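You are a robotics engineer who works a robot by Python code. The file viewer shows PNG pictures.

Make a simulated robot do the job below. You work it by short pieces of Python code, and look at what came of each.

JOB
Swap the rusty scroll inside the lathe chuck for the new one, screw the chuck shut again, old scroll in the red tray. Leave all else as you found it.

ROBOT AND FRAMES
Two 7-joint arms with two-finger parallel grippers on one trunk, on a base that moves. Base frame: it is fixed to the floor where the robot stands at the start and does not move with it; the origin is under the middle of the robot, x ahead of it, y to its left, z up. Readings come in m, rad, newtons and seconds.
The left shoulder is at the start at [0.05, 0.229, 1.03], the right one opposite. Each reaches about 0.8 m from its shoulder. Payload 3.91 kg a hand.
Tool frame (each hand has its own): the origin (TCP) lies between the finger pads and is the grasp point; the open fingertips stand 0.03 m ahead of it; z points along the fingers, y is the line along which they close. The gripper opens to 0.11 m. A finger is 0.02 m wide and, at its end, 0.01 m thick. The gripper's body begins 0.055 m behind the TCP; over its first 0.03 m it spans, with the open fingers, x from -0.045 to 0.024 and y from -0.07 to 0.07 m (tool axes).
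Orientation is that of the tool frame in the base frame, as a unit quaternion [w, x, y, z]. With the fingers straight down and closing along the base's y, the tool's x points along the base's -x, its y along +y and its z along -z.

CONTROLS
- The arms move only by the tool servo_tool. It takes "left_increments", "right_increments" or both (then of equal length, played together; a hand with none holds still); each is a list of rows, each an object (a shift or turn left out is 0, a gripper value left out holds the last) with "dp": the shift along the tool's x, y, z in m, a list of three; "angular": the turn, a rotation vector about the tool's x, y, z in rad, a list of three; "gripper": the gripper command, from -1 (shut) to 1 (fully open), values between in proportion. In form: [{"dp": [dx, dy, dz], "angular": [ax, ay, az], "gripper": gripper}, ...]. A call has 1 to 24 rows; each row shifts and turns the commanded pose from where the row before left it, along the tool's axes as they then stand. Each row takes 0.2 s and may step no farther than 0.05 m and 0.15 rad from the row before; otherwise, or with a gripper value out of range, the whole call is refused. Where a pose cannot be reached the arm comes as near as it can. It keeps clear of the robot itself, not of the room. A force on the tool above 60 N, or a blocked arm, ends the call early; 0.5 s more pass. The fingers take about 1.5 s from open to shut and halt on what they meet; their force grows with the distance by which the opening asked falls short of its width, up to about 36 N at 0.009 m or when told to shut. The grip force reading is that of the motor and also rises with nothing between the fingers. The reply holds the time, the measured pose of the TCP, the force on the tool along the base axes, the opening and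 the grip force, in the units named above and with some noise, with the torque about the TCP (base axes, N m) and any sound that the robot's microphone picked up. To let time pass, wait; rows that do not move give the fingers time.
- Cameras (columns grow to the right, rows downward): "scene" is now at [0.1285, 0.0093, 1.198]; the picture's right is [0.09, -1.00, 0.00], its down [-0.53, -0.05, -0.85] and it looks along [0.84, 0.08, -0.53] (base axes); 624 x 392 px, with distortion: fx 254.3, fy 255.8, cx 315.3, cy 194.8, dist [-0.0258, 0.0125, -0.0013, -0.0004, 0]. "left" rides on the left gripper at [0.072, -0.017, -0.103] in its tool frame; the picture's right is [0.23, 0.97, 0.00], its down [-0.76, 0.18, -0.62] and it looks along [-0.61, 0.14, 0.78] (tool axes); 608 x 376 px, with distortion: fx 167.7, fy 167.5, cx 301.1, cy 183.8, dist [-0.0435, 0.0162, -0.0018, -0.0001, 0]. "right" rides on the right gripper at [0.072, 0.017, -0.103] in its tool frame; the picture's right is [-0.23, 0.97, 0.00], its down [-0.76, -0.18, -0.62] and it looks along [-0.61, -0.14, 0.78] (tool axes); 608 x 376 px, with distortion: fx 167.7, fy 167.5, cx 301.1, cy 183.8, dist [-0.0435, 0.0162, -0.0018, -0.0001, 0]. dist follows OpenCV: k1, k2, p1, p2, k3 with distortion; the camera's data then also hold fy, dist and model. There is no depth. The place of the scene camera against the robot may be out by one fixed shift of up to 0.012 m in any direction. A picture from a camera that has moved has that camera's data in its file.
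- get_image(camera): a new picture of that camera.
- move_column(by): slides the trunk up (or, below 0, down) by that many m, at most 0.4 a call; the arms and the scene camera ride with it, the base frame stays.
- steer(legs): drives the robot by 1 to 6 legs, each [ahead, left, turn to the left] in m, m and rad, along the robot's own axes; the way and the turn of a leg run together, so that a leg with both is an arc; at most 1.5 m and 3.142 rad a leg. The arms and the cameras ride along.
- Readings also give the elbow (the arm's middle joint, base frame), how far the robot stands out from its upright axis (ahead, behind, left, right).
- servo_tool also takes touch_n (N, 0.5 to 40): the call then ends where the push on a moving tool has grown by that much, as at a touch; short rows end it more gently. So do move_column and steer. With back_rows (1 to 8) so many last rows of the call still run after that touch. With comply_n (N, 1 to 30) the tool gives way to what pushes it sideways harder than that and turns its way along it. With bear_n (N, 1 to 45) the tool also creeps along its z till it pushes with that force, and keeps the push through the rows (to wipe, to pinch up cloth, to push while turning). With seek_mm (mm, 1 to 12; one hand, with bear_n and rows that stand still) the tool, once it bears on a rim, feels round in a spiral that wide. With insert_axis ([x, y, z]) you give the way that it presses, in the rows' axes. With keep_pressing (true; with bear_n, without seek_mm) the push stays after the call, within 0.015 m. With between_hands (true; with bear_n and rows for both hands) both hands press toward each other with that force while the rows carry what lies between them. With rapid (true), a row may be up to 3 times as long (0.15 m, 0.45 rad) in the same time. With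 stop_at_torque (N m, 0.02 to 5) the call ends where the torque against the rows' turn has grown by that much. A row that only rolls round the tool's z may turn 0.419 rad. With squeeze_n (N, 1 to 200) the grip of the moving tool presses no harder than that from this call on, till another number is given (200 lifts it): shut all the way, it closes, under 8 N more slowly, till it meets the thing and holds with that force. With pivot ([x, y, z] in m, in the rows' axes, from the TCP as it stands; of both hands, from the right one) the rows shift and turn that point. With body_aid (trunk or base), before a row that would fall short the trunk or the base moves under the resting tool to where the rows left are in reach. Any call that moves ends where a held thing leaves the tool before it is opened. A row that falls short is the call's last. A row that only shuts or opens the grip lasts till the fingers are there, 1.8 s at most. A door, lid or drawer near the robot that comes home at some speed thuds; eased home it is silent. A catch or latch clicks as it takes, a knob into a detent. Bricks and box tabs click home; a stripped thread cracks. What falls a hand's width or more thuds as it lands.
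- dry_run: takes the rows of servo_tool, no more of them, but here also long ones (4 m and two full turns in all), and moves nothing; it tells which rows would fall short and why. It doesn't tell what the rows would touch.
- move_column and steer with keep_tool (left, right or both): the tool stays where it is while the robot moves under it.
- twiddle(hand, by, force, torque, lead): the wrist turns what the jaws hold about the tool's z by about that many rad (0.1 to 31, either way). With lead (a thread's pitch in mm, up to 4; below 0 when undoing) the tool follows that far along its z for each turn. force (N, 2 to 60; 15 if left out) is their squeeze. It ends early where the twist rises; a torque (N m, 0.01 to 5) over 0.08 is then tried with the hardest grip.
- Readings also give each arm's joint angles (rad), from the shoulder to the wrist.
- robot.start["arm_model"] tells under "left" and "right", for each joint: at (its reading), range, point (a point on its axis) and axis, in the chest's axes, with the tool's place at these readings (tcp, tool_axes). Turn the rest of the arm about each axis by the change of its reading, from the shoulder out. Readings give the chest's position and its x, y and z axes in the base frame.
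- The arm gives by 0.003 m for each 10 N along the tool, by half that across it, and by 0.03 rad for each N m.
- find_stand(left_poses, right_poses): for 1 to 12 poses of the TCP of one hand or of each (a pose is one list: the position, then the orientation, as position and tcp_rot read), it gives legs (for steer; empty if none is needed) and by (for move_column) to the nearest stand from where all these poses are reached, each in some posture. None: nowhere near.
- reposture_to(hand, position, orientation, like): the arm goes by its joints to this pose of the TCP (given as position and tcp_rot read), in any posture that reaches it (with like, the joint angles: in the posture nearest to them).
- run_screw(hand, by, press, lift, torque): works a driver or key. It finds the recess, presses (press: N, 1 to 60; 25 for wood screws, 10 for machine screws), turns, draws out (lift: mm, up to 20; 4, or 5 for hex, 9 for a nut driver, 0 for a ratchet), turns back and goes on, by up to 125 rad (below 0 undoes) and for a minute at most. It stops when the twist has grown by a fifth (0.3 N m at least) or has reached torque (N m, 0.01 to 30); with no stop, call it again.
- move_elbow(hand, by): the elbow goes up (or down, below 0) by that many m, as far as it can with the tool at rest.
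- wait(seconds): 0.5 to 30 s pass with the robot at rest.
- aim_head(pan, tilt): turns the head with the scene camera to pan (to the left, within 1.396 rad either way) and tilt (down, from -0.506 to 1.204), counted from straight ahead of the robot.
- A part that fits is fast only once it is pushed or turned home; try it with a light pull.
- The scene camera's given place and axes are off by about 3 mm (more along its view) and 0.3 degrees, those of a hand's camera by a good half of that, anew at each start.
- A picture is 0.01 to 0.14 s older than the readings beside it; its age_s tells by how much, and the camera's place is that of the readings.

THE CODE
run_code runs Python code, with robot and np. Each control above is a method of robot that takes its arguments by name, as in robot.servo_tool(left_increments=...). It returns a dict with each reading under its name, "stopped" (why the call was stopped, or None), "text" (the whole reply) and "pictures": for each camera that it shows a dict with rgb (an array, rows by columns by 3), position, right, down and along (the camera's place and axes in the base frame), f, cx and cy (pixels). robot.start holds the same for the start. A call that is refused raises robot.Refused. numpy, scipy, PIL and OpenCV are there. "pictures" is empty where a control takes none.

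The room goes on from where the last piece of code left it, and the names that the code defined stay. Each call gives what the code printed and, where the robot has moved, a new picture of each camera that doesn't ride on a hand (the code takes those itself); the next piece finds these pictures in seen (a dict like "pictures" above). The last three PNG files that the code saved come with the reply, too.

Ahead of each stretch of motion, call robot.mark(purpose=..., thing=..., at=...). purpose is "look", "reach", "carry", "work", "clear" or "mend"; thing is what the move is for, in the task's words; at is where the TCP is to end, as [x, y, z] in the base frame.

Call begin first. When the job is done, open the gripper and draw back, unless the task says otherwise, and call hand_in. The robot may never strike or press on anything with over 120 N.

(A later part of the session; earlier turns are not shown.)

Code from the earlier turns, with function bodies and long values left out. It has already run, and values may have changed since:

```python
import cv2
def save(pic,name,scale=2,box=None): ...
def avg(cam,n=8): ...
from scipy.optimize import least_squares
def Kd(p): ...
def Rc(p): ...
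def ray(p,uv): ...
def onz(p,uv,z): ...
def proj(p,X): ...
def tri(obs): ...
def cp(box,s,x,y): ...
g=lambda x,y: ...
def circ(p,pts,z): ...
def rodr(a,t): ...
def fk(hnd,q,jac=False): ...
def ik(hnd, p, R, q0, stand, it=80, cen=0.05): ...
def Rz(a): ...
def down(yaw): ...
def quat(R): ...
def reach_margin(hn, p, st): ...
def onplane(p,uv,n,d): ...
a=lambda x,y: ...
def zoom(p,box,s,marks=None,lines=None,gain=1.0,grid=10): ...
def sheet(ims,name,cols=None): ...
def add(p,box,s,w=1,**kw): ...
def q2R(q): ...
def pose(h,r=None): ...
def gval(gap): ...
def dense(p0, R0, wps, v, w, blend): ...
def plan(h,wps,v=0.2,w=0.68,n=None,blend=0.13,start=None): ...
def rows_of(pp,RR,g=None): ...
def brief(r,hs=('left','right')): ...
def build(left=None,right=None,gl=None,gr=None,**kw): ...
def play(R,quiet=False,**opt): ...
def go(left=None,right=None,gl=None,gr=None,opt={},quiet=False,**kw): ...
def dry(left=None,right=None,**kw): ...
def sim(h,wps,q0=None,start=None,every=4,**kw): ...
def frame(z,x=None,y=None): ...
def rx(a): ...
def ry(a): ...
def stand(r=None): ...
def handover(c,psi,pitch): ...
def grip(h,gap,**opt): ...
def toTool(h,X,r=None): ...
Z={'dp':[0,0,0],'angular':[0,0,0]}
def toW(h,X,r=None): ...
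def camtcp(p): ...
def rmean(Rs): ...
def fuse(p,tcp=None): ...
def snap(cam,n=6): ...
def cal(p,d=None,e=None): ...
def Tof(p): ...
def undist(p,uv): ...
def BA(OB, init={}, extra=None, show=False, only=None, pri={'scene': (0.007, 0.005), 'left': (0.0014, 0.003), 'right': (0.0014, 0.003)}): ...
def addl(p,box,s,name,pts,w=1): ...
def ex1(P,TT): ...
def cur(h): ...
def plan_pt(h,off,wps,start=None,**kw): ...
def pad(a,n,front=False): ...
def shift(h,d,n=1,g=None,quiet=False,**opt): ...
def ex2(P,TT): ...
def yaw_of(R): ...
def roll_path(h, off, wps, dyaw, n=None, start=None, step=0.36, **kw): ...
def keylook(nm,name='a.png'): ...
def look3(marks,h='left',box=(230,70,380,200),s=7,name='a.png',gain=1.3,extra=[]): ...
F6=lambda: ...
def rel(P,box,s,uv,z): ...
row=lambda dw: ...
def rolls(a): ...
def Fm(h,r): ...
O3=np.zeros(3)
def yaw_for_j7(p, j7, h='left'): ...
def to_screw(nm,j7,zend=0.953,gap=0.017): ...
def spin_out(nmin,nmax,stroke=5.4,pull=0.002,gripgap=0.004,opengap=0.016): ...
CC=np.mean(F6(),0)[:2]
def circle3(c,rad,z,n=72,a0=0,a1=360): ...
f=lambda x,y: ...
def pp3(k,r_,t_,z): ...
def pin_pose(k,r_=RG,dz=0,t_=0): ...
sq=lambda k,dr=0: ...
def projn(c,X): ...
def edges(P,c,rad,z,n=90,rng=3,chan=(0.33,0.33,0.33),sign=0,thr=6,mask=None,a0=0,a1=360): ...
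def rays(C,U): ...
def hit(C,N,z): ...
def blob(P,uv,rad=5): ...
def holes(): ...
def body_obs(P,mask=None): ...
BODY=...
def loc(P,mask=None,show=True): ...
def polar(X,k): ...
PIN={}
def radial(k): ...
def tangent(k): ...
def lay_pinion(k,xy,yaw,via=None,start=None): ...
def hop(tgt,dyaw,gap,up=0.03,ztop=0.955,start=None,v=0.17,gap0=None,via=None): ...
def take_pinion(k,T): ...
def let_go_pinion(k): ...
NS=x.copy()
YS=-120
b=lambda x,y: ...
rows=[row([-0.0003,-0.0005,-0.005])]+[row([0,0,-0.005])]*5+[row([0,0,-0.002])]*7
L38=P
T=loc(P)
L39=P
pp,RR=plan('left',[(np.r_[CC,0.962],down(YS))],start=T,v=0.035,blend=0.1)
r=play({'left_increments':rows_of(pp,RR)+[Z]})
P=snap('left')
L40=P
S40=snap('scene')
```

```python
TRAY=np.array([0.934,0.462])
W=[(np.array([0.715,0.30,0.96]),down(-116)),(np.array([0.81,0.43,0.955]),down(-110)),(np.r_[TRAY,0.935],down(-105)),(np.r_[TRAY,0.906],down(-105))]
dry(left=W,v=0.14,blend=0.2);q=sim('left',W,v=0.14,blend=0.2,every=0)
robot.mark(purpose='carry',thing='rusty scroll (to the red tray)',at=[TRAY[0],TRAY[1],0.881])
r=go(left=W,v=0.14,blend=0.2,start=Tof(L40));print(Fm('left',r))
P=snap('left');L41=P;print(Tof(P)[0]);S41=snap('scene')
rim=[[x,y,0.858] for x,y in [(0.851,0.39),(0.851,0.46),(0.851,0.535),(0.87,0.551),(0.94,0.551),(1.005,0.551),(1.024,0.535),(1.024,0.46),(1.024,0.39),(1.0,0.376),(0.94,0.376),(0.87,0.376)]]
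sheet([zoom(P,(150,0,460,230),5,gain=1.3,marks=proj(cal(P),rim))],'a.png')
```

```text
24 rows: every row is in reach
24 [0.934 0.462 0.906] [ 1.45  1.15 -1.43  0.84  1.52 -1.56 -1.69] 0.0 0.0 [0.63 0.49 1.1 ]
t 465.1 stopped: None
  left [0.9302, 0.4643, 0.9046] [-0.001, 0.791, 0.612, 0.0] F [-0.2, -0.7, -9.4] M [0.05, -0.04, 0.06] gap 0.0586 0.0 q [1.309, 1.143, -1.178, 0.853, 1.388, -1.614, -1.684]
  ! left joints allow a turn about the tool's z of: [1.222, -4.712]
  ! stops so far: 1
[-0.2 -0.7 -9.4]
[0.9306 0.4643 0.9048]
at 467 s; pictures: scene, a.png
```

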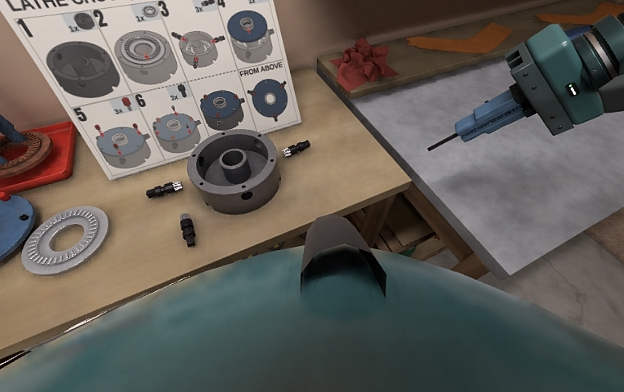

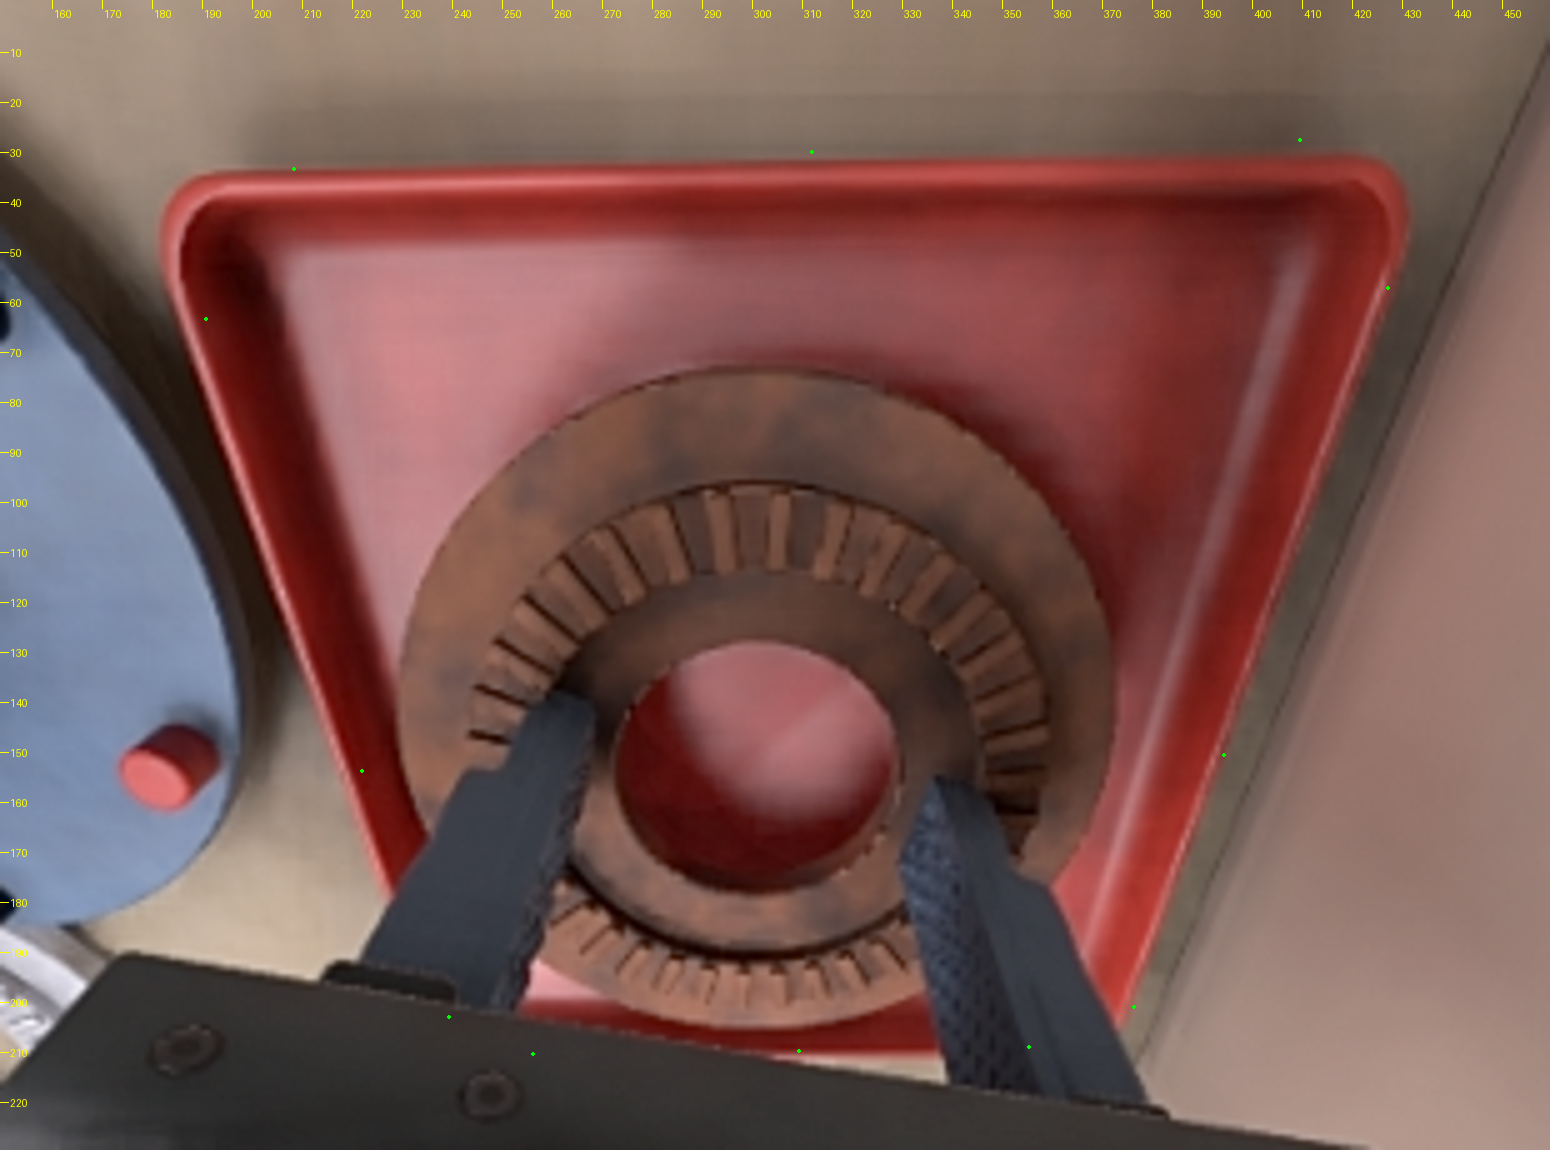

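```python
r=shift('left',[0.003,-0.002,-0.016],n=3,quiet=True)
r=shift('left',[0,0,-0.014],n=7,touch_n=8)
if r['left_wrist_force'][2]<-4: r=shift('left',[0,0,-0.0012],quiet=True);print(r['left_wrist_force'],r['left_finger_gap'])
robot.mark(purpose='clear',thing='rusty scroll',at=[TRAY[0],TRAY[1],0.93])
r=grip('left',0.052)
P=snap('left');L42=P;print(Tof(P)[0])
sheet([zoom(P,(150,0,460,230),4,gain=1.3)],'a.png')
```

```text
t 472.2 stopped: stopped in row 7 (left hand): the force on the tool changed by as much as was asked; the commanded pose now lies on the row's line, as far along as the tool got
  left [0.9354, 0.4623, 0.8843] [-0.001, 0.791, 0.611, 0.001] F [1.4, -0.8, 0.1] M [-0.01, -0.01, 0.01] gap 0.0586 0.1 q [1.304, 1.119, -1.241, 0.805, 1.426, -1.553, -1.698]
  ! left joints allow a turn about the tool's z of: [1.222, -4.712]
  ! stops so far: 1
  ! stopped in row 7 (left hand): the force on the tool changed by as much as was asked; the commanded pose now lies on the row's line, as far along as the tool got
t 472.9 stopped: None
  left [0.9341, 0.4623, 0.8833] [-0.001, 0.791, 0.611, 0.001] F [0.8, -0.1, 0.1] M [0.01, -0.02, 0.02] gap 0.0515 0.1 q [1.302, 1.122, -1.241, 0.813, 1.428, -1.553, -1.695]
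  ! left joints allow a turn about the tool's z of: [1.222, -4.712]
  ! stops so far: 1
[0.934  0.4625 0.8839]
at 473 s; pictures: scene, a.png
```

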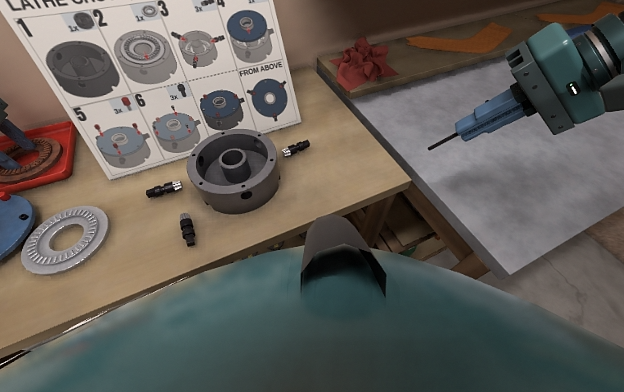

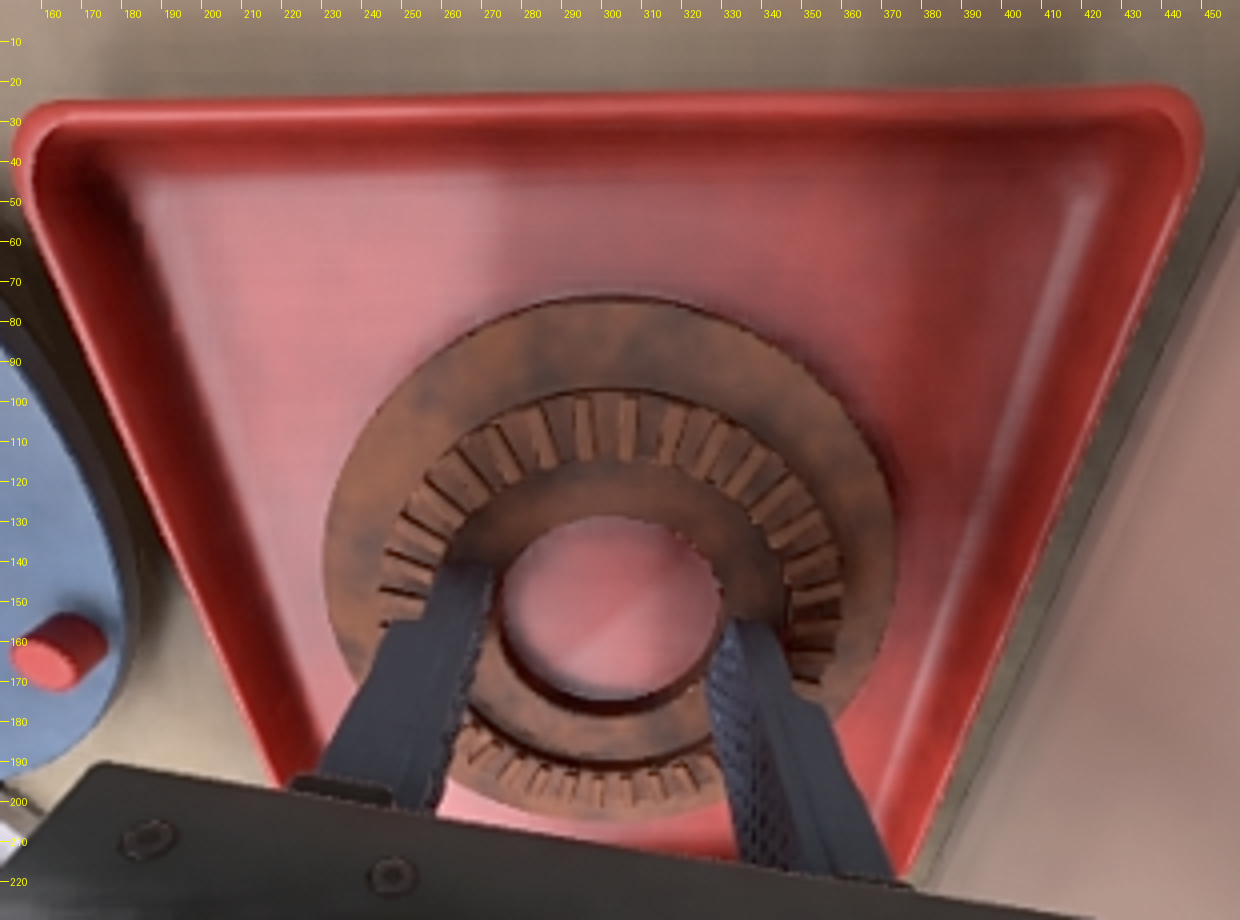

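```python
robot.mark(purpose='reach',thing='new scroll',at=[NS[0],NS[1],0.878])
t,R=Tof(L42)
r=go(left=[(t+[0,0,0.06],R),(np.r_[NS[:2]+[0.02,0.008],0.945],down(YS)),(np.r_[NS[:2],0.897],down(YS))],v=0.16,start=(t,R))
P=snap('left');L43=P;print(Tof(P)[0])
def fit_scroll(P,c,z,free_z=False,show=True):
    x=np.array([c[0],c[1],z])
    for it in range(3):
        E=[edges(P,x[:2],0.0632,x[2],chan=(-0.3,0,1),sign=-1,thr=6),edges(P,x[:2],0.0255,x[2],chan=(-0.3,0,1),sign=1,thr=6)];C=cal(P)
        N=[rays(P,e) for e in E]
        def res(y): return np.concatenate([(np.linalg.norm(hit(C,n,y[2])[:,:2]-y[:2],axis=1)-rad)/0.0005 for n,rad in zip(N,(0.0632,0.0255))]+[[(y[2]-z)/(0.003 if free_z else 0.0003)]])
        s=least_squares(res,x,loss='cauchy',x_scale=0.001);x=s.x
    if show: print('scroll',x,len(E[0]),len(E[1]),np.median(np.abs(s.fun)).round(2))
    return x,np.r_[E[0],E[1]]
x,E=fit_scroll(P,NS,NS[2],True);print('rel',x-Tof(P)[0])
sheet([zoom(P,(200,50,400,210),6,marks=E)],'a.png')
```

```text
t 476.1 stopped: None
  left [0.692, 0.3715, 0.8947] [0.0, 0.865, 0.501, 0.002] F [0.5, 0.5, -1.0] M [-0.02, 0.02, -0.01] gap 0.0515 0.1 q [1.127, 1.738, -1.29, 2.178, 1.538, -1.403, -1.182]
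  ! left joints allow a turn about the tool's z of: [1.745, -4.189]
  ! stops so far: 1
[0.6916 0.3717 0.8943]
scroll [0.693  0.3712 0.8495] 77 90 0.44
rel [ 0.0014 -0.0005 -0.0448]
at 476 s; pictures: scene, a.png
```

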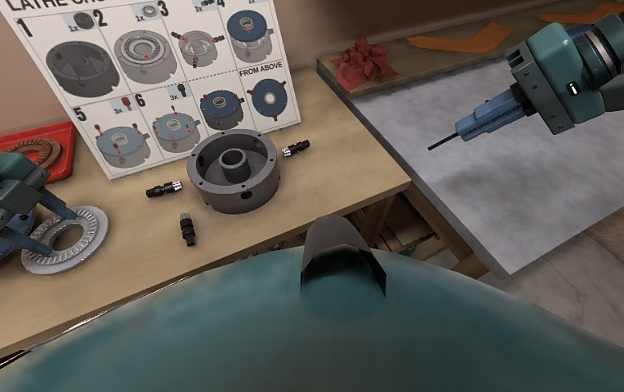

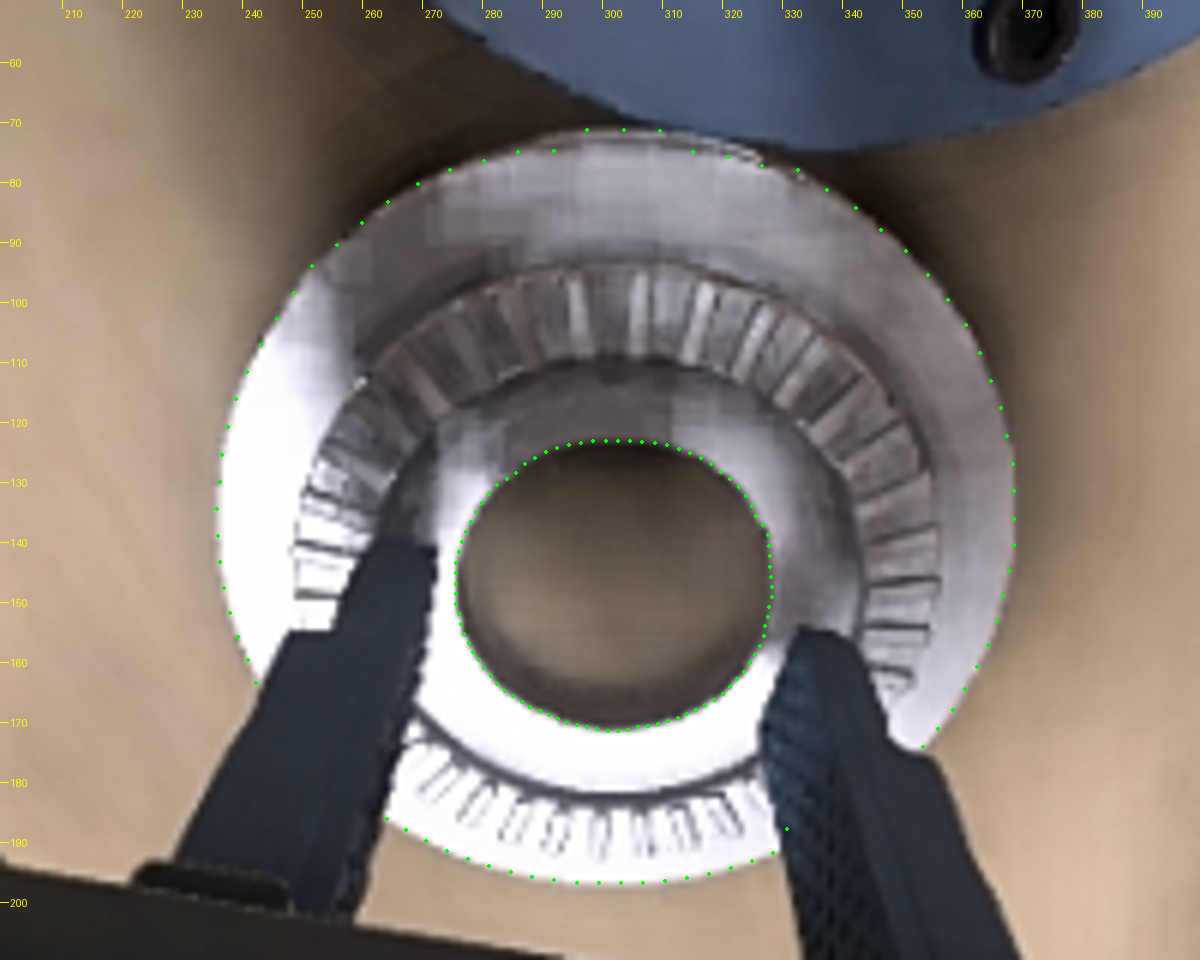

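```python
R=pose('left')[1]
r=play({'left_increments':[row([0.0014,-0.0005,-0.005]),row([0,0,-0.005])]+[row([0,0,-0.002])]*5},touch_n=3)
r=play({'left_increments':[{'gripper':gval(0.070),'dp':[0,0,-0.0002]},Z,Z,Z]})
La_=snap('left')
robot.mark(purpose='carry',thing='new scroll (into the chuck)',at=[CC[0],CC[1],0.901])
r=play({'left_increments':[row([-0.0005,-0.001,0.004]),row([-0.002,-0.004,0.003]),row([-0.002,-0.004,0.006]),row([0,-0.001,0.006]),Z]});print(Fm('left',r))
P=snap('left');L44=P;t,R=Tof(P)
x,E=fit_scroll(P,t,t[2]-0.03,True);SOFF=(x-t)@R;print('scroll in tool',SOFF)
sheet([zoom(La_,(210,60,400,210),5),zoom(P,(210,60,400,210),5,marks=E)],'a.png')
```

```text
t 477.9 stopped: stopped in row 7 (left hand): the force on the tool changed by as much as was asked; the commanded pose now lies on the row's line, as far along as the tool got
  left [0.6938, 0.3693, 0.8805] [-0.002, 0.866, 0.5, 0.002] F [-0.1, 0.2, 0.9] M [-0.01, 0.03, 0.02] gap 0.0515 0.1 q [1.103, 1.719, -1.311, 2.162, 1.51, -1.367, -1.175]
  ! left joints allow a turn about the tool's z of: [1.745, -4.189]
  ! stops so far: 1
  ! stopped in row 7 (left hand): the force on the tool changed by as much as was asked; the commanded pose now lies on the row's line, as far along as the tool got
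t 483.7 stopped: None
  left [0.6934, 0.3696, 0.8805] [-0.002, 0.866, 0.5, 0.001] F [-2.8, -1.3, -0.1] M [0.05, 0.01, -0.04] gap 0.0553 0.0 q [1.101, 1.721, -1.311, 2.162, 1.511, -1.367, -1.178]
  ! left joints allow a turn about the tool's z of: [1.745, -4.189]
  ! stops so far: 1
t 486.0 stopped: None
  left [0.6907, 0.3602, 0.8978] [-0.001, 0.866, 0.5, 0.001] F [0.3, 0.0, -10.6] M [0.01, 0.03, 0.01] gap 0.0553 0.1 q [1.126, 1.712, -1.265, 2.194, 1.538, -1.426, -1.14]
  ! left joints allow a turn about the tool's z of: [1.745, -4.014]
  ! stops so far: 1
[  0.3   0.  -10.6]
scroll [0.6902 0.3605 0.8665] 74 85 0.52
scroll in tool [0.0002 0.0002 0.031 ]
at 487 s; pictures: scene, a.png
```

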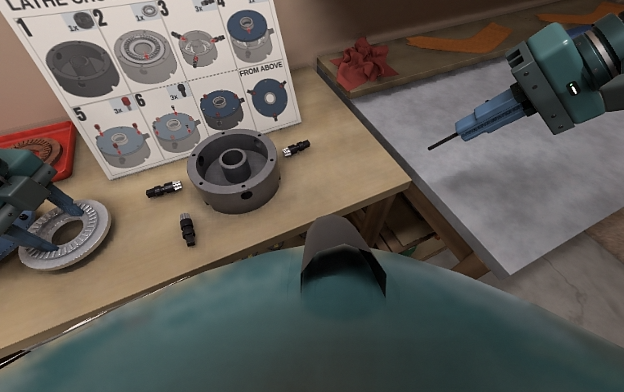

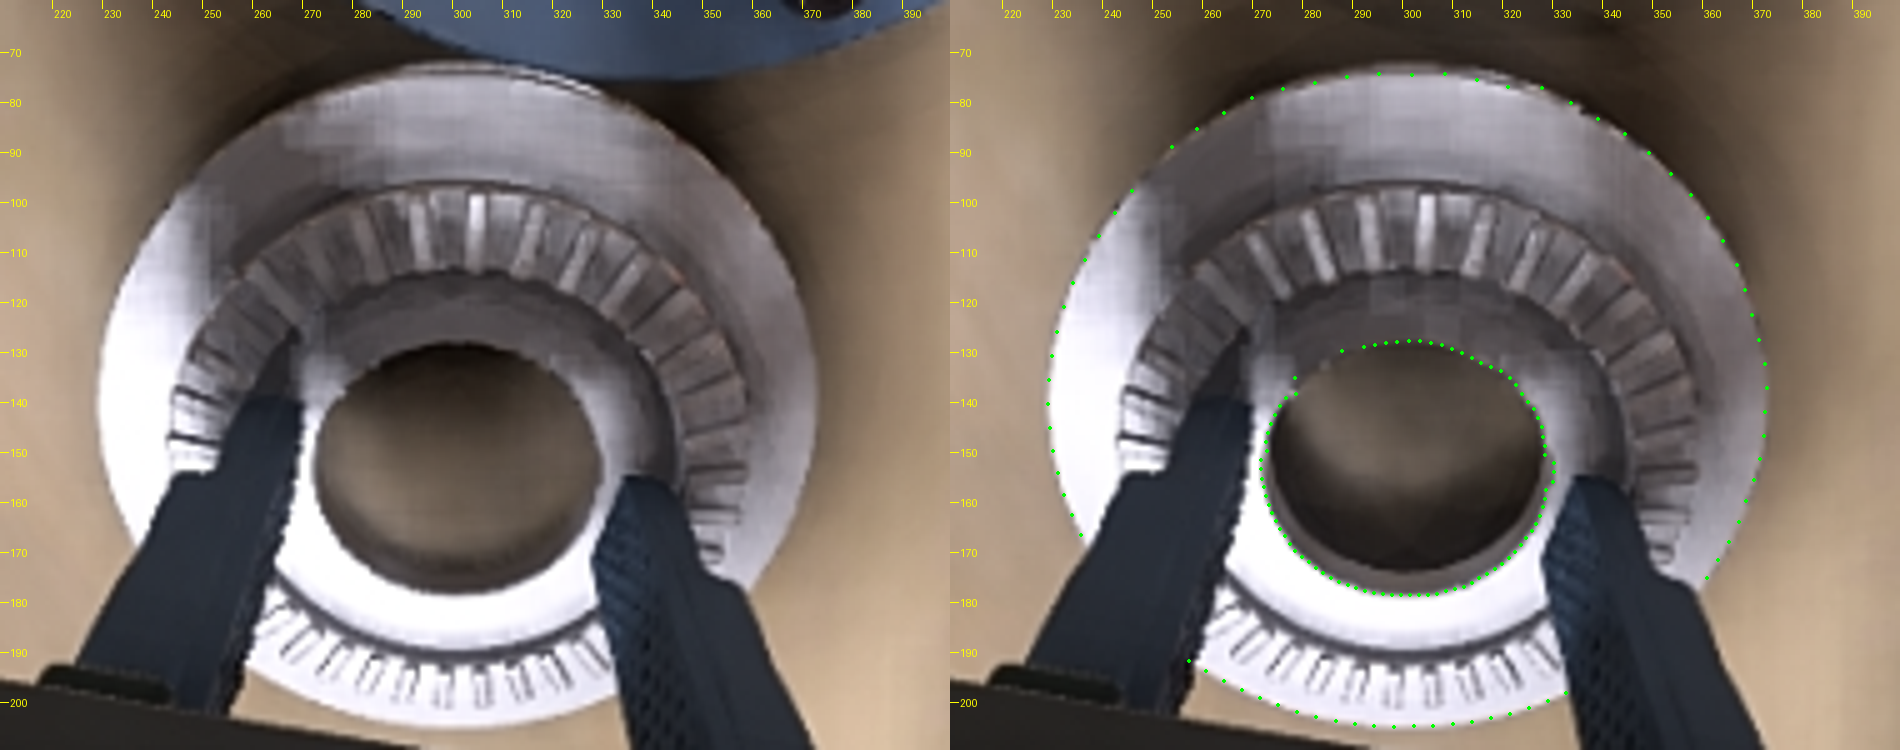

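```python
def loc2(P,use='ho',mask=None):
    for it in range(2):
        o=body_obs(P,mask);N={k:rays(P,o[k]) for k in 'io' if k in use and len(o[k])};H=holes()
        def res(e):
            C=cal(P,e=e);r=[]
            if 'h' in use:
                for i,b in o['h']: r+=list((projn(C,H[i])[0]-b)/0.2)
            for kk in N: r+=list((np.linalg.norm(hit(C,N[kk],BODY['z'])[:,:2]-CC,axis=1)-BODY['r'+kk])/0.0006)
            return np.r_[r,e[:3]/0.0008,e[3:]/0.0018]
        s=least_squares(res,P.get('e',np.zeros(6)),loss='cauchy',f_scale=1.5,x_scale=0.001);P['e']=s.x
    print('loc e',(s.x*1e3).round(2),'holes',[i for i,_ in o['h']],len(o['o']),'med',np.median(np.abs(s.fun)).round(2))
    P['obs']=np.r_[o['o'],np.array([b for _,b in o['h']]).reshape(-1,2)]
    return Tof(P)
t,R=Tof(L44)
r=go(left=[(np.array([0.69,0.34,0.965]),down(YS)),(np.r_[CC+[0,0.015],0.968],down(YS)),(np.r_[CC,0.953],down(YS))],v=0.13,blend=0.2,start=(t,R));print(Fm('left',r))
P=snap('left');L45=P
t,R=Tof(P);x,E=fit_scroll(P,t+R@SOFF,t[2]-0.031,True);print('scroll in tool',(x-t)@R)
T=loc2(P);print(T[0],(T[0]+T[1]@SOFF)[:2]-CC,T[1][:,2])
sheet([zoom(P,(200,30,400,210),6,marks=np.r_[E,P['obs']])],'a.png')
```

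```text
t 492.9 stopped: None
  left [0.6902, 0.0701, 0.9529] [-0.001, 0.867, 0.498, 0.001] F [-0.5, -0.1, -8.6] M [-0.03, -0.01, 0.0] gap 0.0592 0.0 q [1.398, 0.71, -1.269, 1.902, 1.506, -1.794, -0.478]
  ! left joints allow a turn about the tool's z of: [2.443, -3.491]
  ! stops so far: 1
[-0.5 -0.1 -8.6]
scroll [0.6906 0.0708 0.9217] 76 90 0.41
scroll in tool [0.0006 0.0001 0.0308]
loc e [-0.32  0.2  -0.09 -0.27  0.76 -0.84] holes [0, 1, 2] 65 med 0.42
[0.6898 0.0704 0.9524] [-0.0013  0.0009] [-0.0015  0.0007 -1.    ]
at 494 s; pictures: scene, a.png
```

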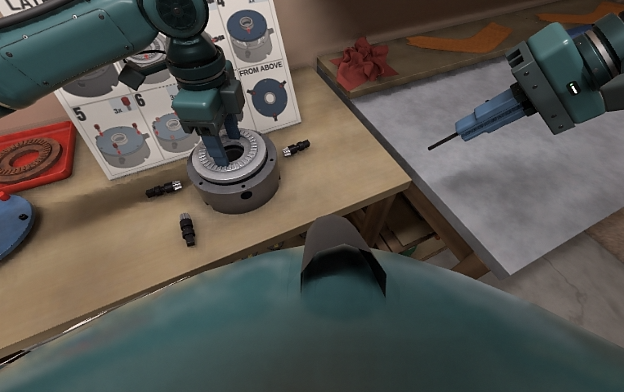

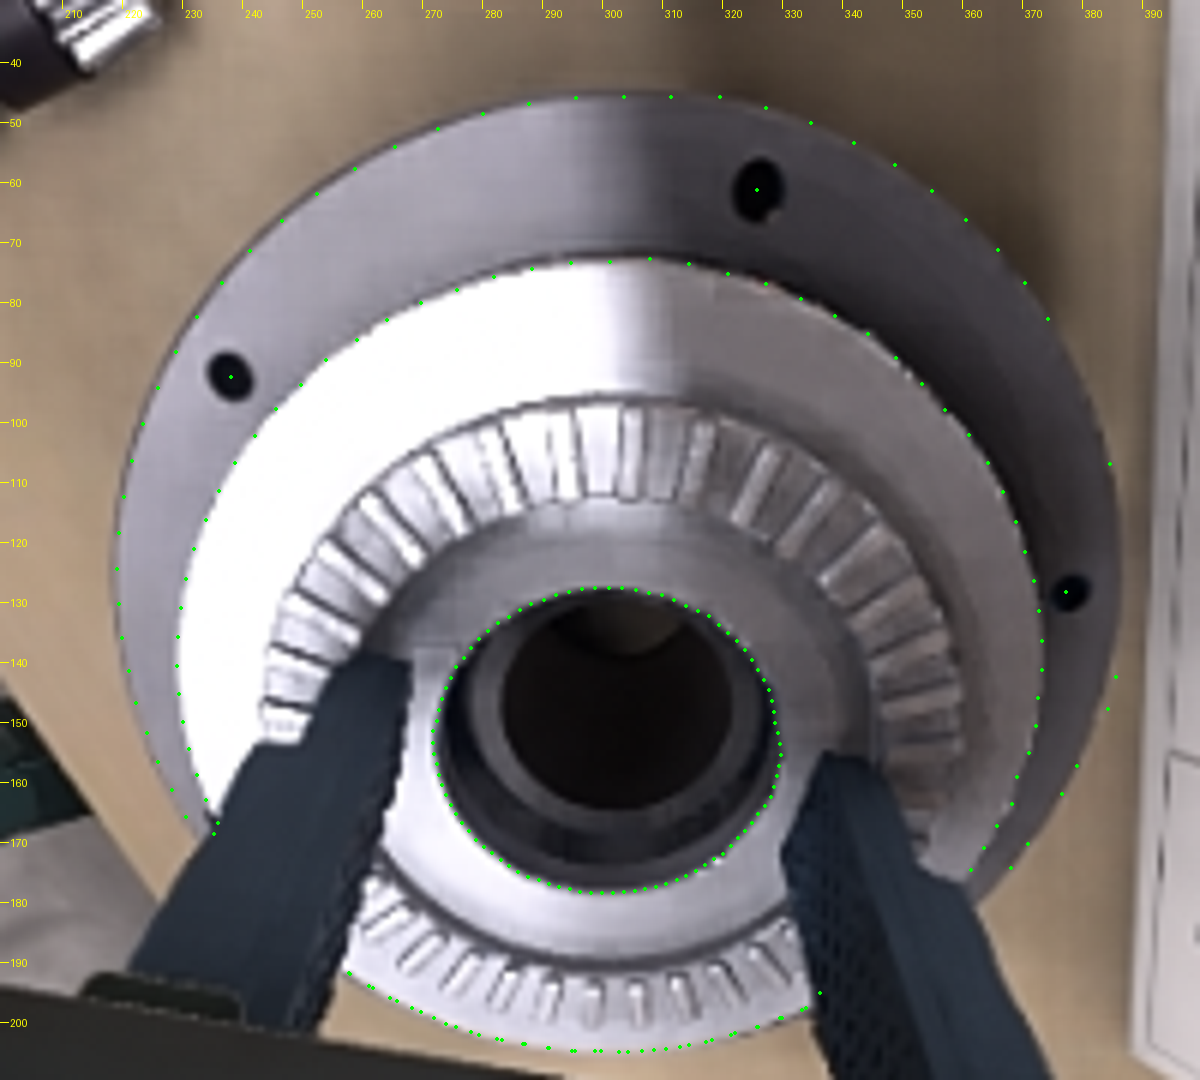

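```python
SOFF=np.array([0.0005,0.0001,0.0308]);R=pose('left')[1]
rows=[row([0.0012,-0.0012,-0.002]),row([0,0,-0.002])]+[row([0,0,-0.003])]*4+[row([0,0,-0.005])]*6+[row([0,0,-0.002])]*5
r=play({'left_increments':rows},touch_n=12)
P=snap('left');L46=P
T=loc2(P);print(T[0],(T[0]+T[1]@SOFF)[:2]-CC,T[1][:,2])
sheet([zoom(L38,(200,30,400,210),4,gain=1.4),zoom(P,(200,30,400,210),4,gain=1.4)],'a.png')
```

```text
t 499.4 stopped: None
  left [0.6906, 0.0696, 0.9037] [-0.002, 0.867, 0.498, 0.002] F [-1.3, 1.5, 5.2] M [0.13, 0.08, 0.02] gap 0.0592 0.0 q [1.304, 0.714, -1.319, 1.892, 1.401, -1.707, -0.501]
  ! left joints allow a turn about the tool's z of: [2.443, -3.491]
  ! stops so far: 1
loc e [ 0.22  0.13 -1.47 -0.93  0.8   0.09] holes [0, 1, 2] 48 med 0.4
[0.691  0.0695 0.9016] [-0.      0.0003] [ 0.0012  0.003  -1.    ]
at 500 s; pictures: scene, a.png
```

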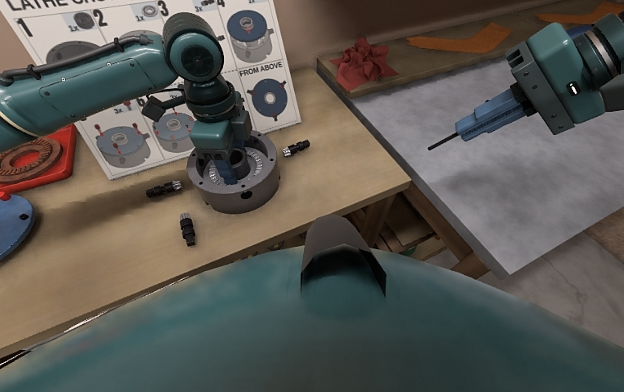

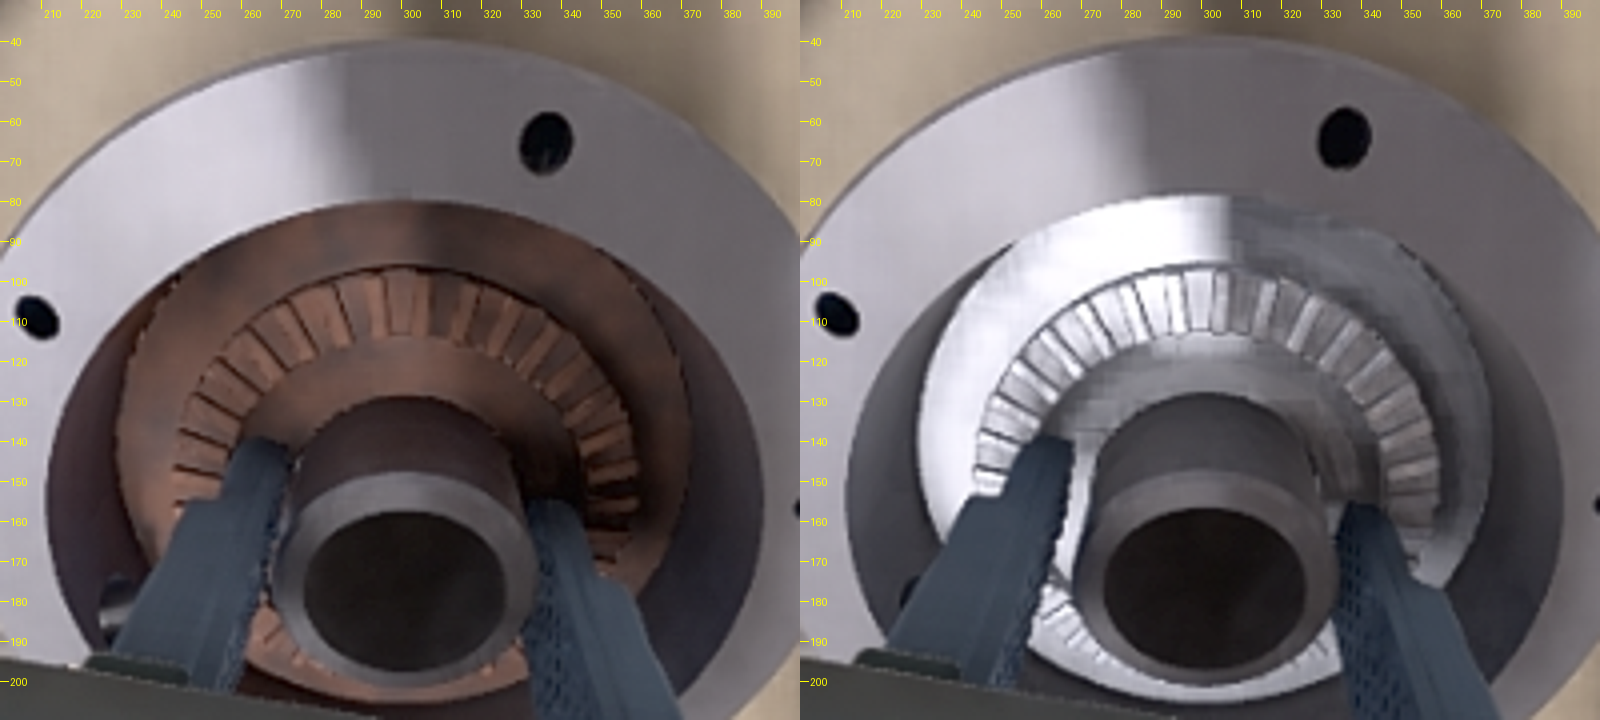

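```python
robot.mark(purpose='clear',thing='new scroll',at=[CC[0],CC[1],0.95])
r=play({'left_increments':[{'gripper':gval(0.0535),'dp':[0,0,-0.001]},Z,Z]},quiet=True);print(r['left_finger_gap'])
def rest_pose(k):
    # hand pose that gives the same grip as when the pinion was laid, allowing for its roll on the bench
    t,R=Tof(PIN[k]['laid']);return t+R[:,1]*PIN[k]['dy'],yaw_of(R)
PIN['F']['dy']=0.003;PIN['R']['dy']=-0.002;PIN['L']['dy']=-0.0018
tg,yw=rest_pose('F');print(tg,yw)
robot.mark(purpose='reach',thing='front pinion',at=tg.tolist())
t,R=cur('left')
first=[{'dp':[0,0,-0.008]},{'dp':[0,0,-0.016]},{'dp':[0,0,-0.018]}];t2=t-0.042*R[:,2]
rows=rows_of(*roll_path('left',O3,[t2+[0,0,0.015],np.r_[tg[:2],0.955],tg+[0,0,0.022]],((yw-yaw_of(R)+180)%360-180),v=0.14,start=(t2,R),step=0.27))
for i,x in enumerate(rows): x['gripper']=gval(0.0535 if i<1 else 0.026)
r=play({'left_increments':first+rows},rapid=True)
P=snap('left');L47=P;print(Tof(P)[0]);S47=snap('scene')
def pin_marks(t,R,dy=0): return [t+R@np.array([x,dy+y,0.0236+z]) for x,y,z in [(0.0585,0,0),(0.0585,0,-0.007),(0.045,0.0095,0),(0.045,-0.0095,0),(0.012,0.0095,0),(0.012,-0.0095,0),(-0.004,0.0055,-0.0055),(-0.004,-0.0055,-0.0055)]]
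sheet([zoom(P,(260,50,370,190),6,gain=1.6,marks=proj(cal(P),pin_marks(*Tof(PIN['F']['laid']),PIN['F']['dy']))),zoom(PIN['F']['laid'],(260,50,370,190),6,gain=1.6,marks=proj(cal(PIN['F']['laid']),pin_marks(*Tof(PIN['F']['laid'])))),zoom(S47,(180,120,290,220),6,gain=1.3)],'a.png')
```

```text
0.0532
[0.5915 0.1818 0.8741] -178.04413213929678
t 504.5 stopped: None
  left [0.5931, 0.1826, 0.8932] [0.0, 1.0, 0.019, -0.001] F [0.1, 0.2, -0.5] M [0.03, 0.01, 0.0] gap 0.0263 0.1 q [1.176, 1.107, -1.295, 2.447, 1.403, -1.651, -1.335]
  ! left joints allow a turn about the tool's z of: [1.571, -4.363]
  ! stops so far: 1
[0.5926 0.1825 0.8932]
at 505 s; pictures: scene, a.png
```

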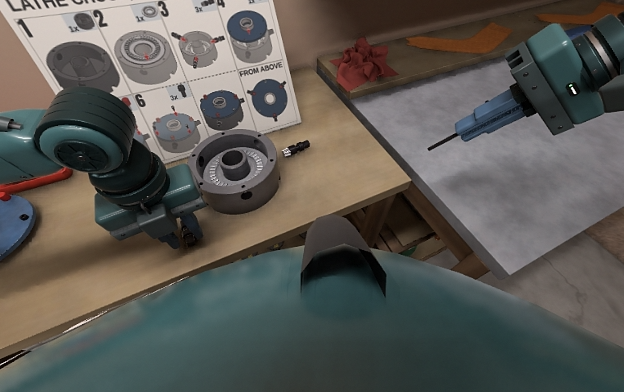

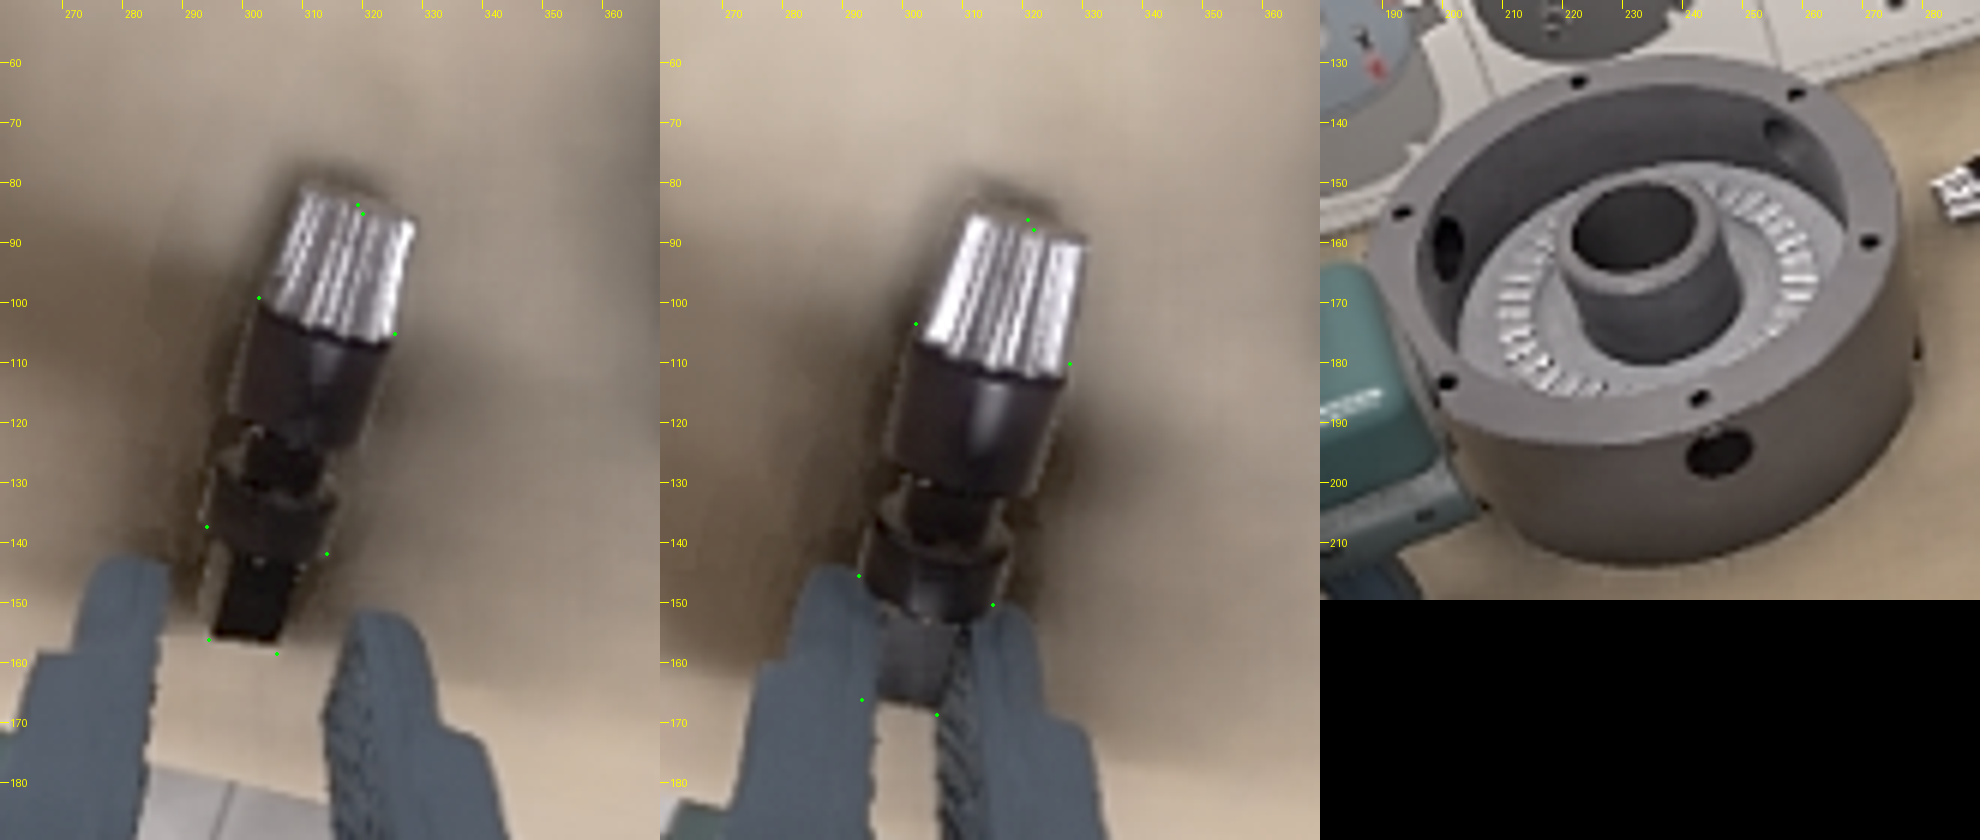

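```python
def regrip(k,P,dx=0,dy=0):
    tg,yw=rest_pose(k);R=down(yw)
    pp,RR=plan('left',[(tg+R[:,0]*dx+R[:,1]*dy,R)],start=Tof(P),v=0.06,blend=0.06)
    r=play({'left_increments':rows_of(pp,RR)+[Z,{'gripper':-1},Z]})
    Q=snap('left');PIN[k]['re']=Q;print(Tof(Q)[0]);return Q
def inhand(k,Q):
    # shift (px) of the pinion in the hand picture against the picture taken when it came out
    a=PIN[k]['out']['rgb'].astype(np.float32).mean(2);b_=Q['rgb'].astype(np.float32).mean(2);out=[]
    for box in [(298,98,332,122),(292,120,326,150)]:
        A=cv2.resize(a[box[1]:box[3],box[0]:box[2]],None,fx=8,fy=8,interpolation=cv2.INTER_CUBIC);B=cv2.resize(b_[box[1]-5:box[3]+5,box[0]-5:box[2]+5],None,fx=8,fy=8,interpolation=cv2.INTER_CUBIC)
        m=cv2.matchTemplate(B,A,cv2.TM_CCOEFF_NORMED);_,v,_,l=cv2.minMaxLoc(m);out.append((l[0]/8-5,l[1]/8-5,round(v,2)))
    return out
Q=regrip('F',L47,dx=0.0007,dy=-0.0007);print(inhand('F',Q))
sheet([zoom(q,(270,70,350,180),8,gain=1.6,marks=proj(cal(q),pin_marks(*Tof(q)))) for q in (PIN['F']['out'],Q)],'a.png')
```

```text
t 506.4 stopped: None
  left [0.591, 0.1814, 0.8756] [0.003, 1.0, 0.015, 0.003] F [-0.3, -0.3, -0.5] M [-0.03, -0.02, -0.02] gap 0.0113 36.0 q [1.131, 1.107, -1.328, 2.442, 1.323, -1.616, -1.347]
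  ! left joints allow a turn about the tool's z of: [1.571, -4.363]
  ! stops so far: 1
[0.591  0.1815 0.8747]
[(0.625, -0.125, 0.96), (0.0, 1.375, 0.6)]
at 506 s; pictures: scene, a.png
```

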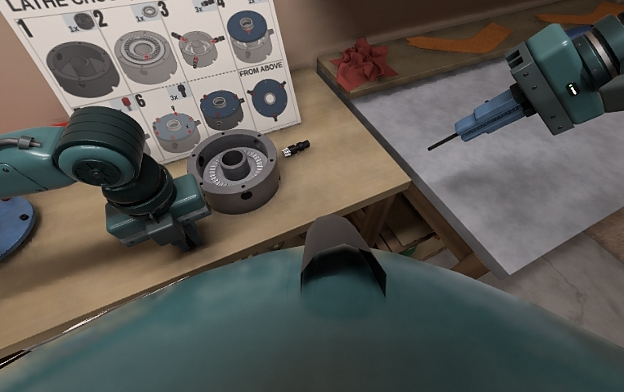

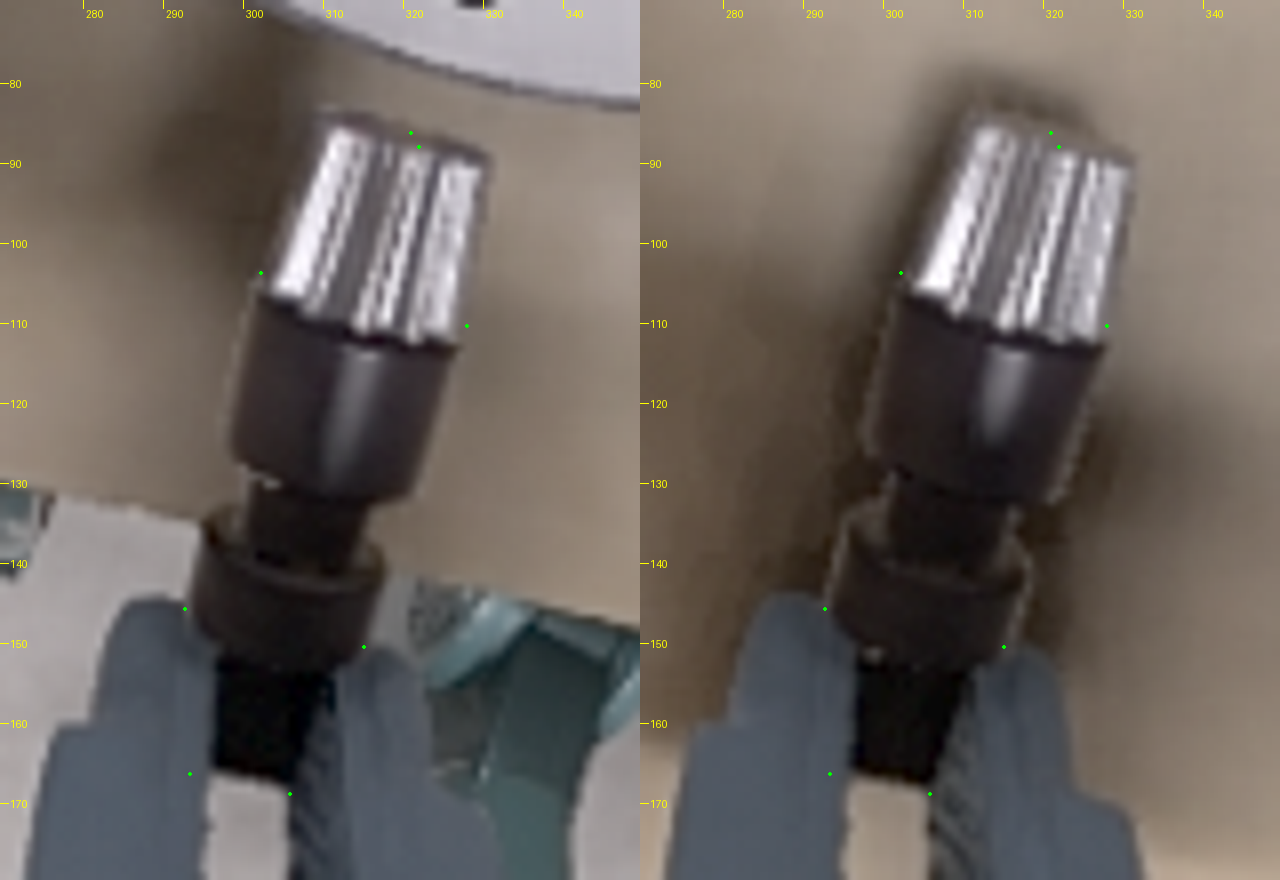

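```python
def pre_insert(k,via,start):
    robot.mark(purpose='carry',thing='pinion (back into its bore)',at=PIN[k]['T'][0].tolist())
    pg=pp3(k,0.145,polar(PIN[k]['T'][0],k)[1],PIN[k]['T'][0][2]+0.0003)
    t,R=start
    r=go(left=[(t+[0,0,0.022],R)]+via+[(pg,pin_pose(k)[1])],v=0.08,start=start)
    P=snap('left');T=loc(P);print('now',polar(T[0],k),yaw_of(T[1]),T[1][:,2],'seat',polar(PIN[k]['T'][0],k),inhand(k,P))
    sheet([zoom(q,(270,40,360,180),7,gain=1.6) for q in (PIN[k]['out'],P)],'a.png')
    return T
T=pre_insert('F',[(np.array([0.553,0.125,0.912]),down(-179.5))],Tof(Q))
```

```text
t 509.1 stopped: None
  left [0.5486, 0.0698, 0.9139] [0.0, 1.0, -0.002, 0.001] F [0.1, -0.3, -0.8] M [0.0, 0.07, 0.02] gap 0.0113 36.0 q [1.306, 0.604, -1.349, 2.3, 1.45, -1.766, -1.026]
  ! left joints allow a turn about the tool's z of: [1.92, -4.014]
  ! stops so far: 1
loc e [-0.16  1.02 -0.54  0.51  0.59  2.27] holes [3, 4] 16 26 med 0.49
now [ 0.1432 -0.0003  0.9131] 179.85734313149314 [-0.0001  0.     -1.    ] seat [0.0973 0.0002 0.9142] [(0.625, -0.25, 0.97), (0.25, 0.125, 0.93)]
at 509 s; pictures: scene, a.png
```

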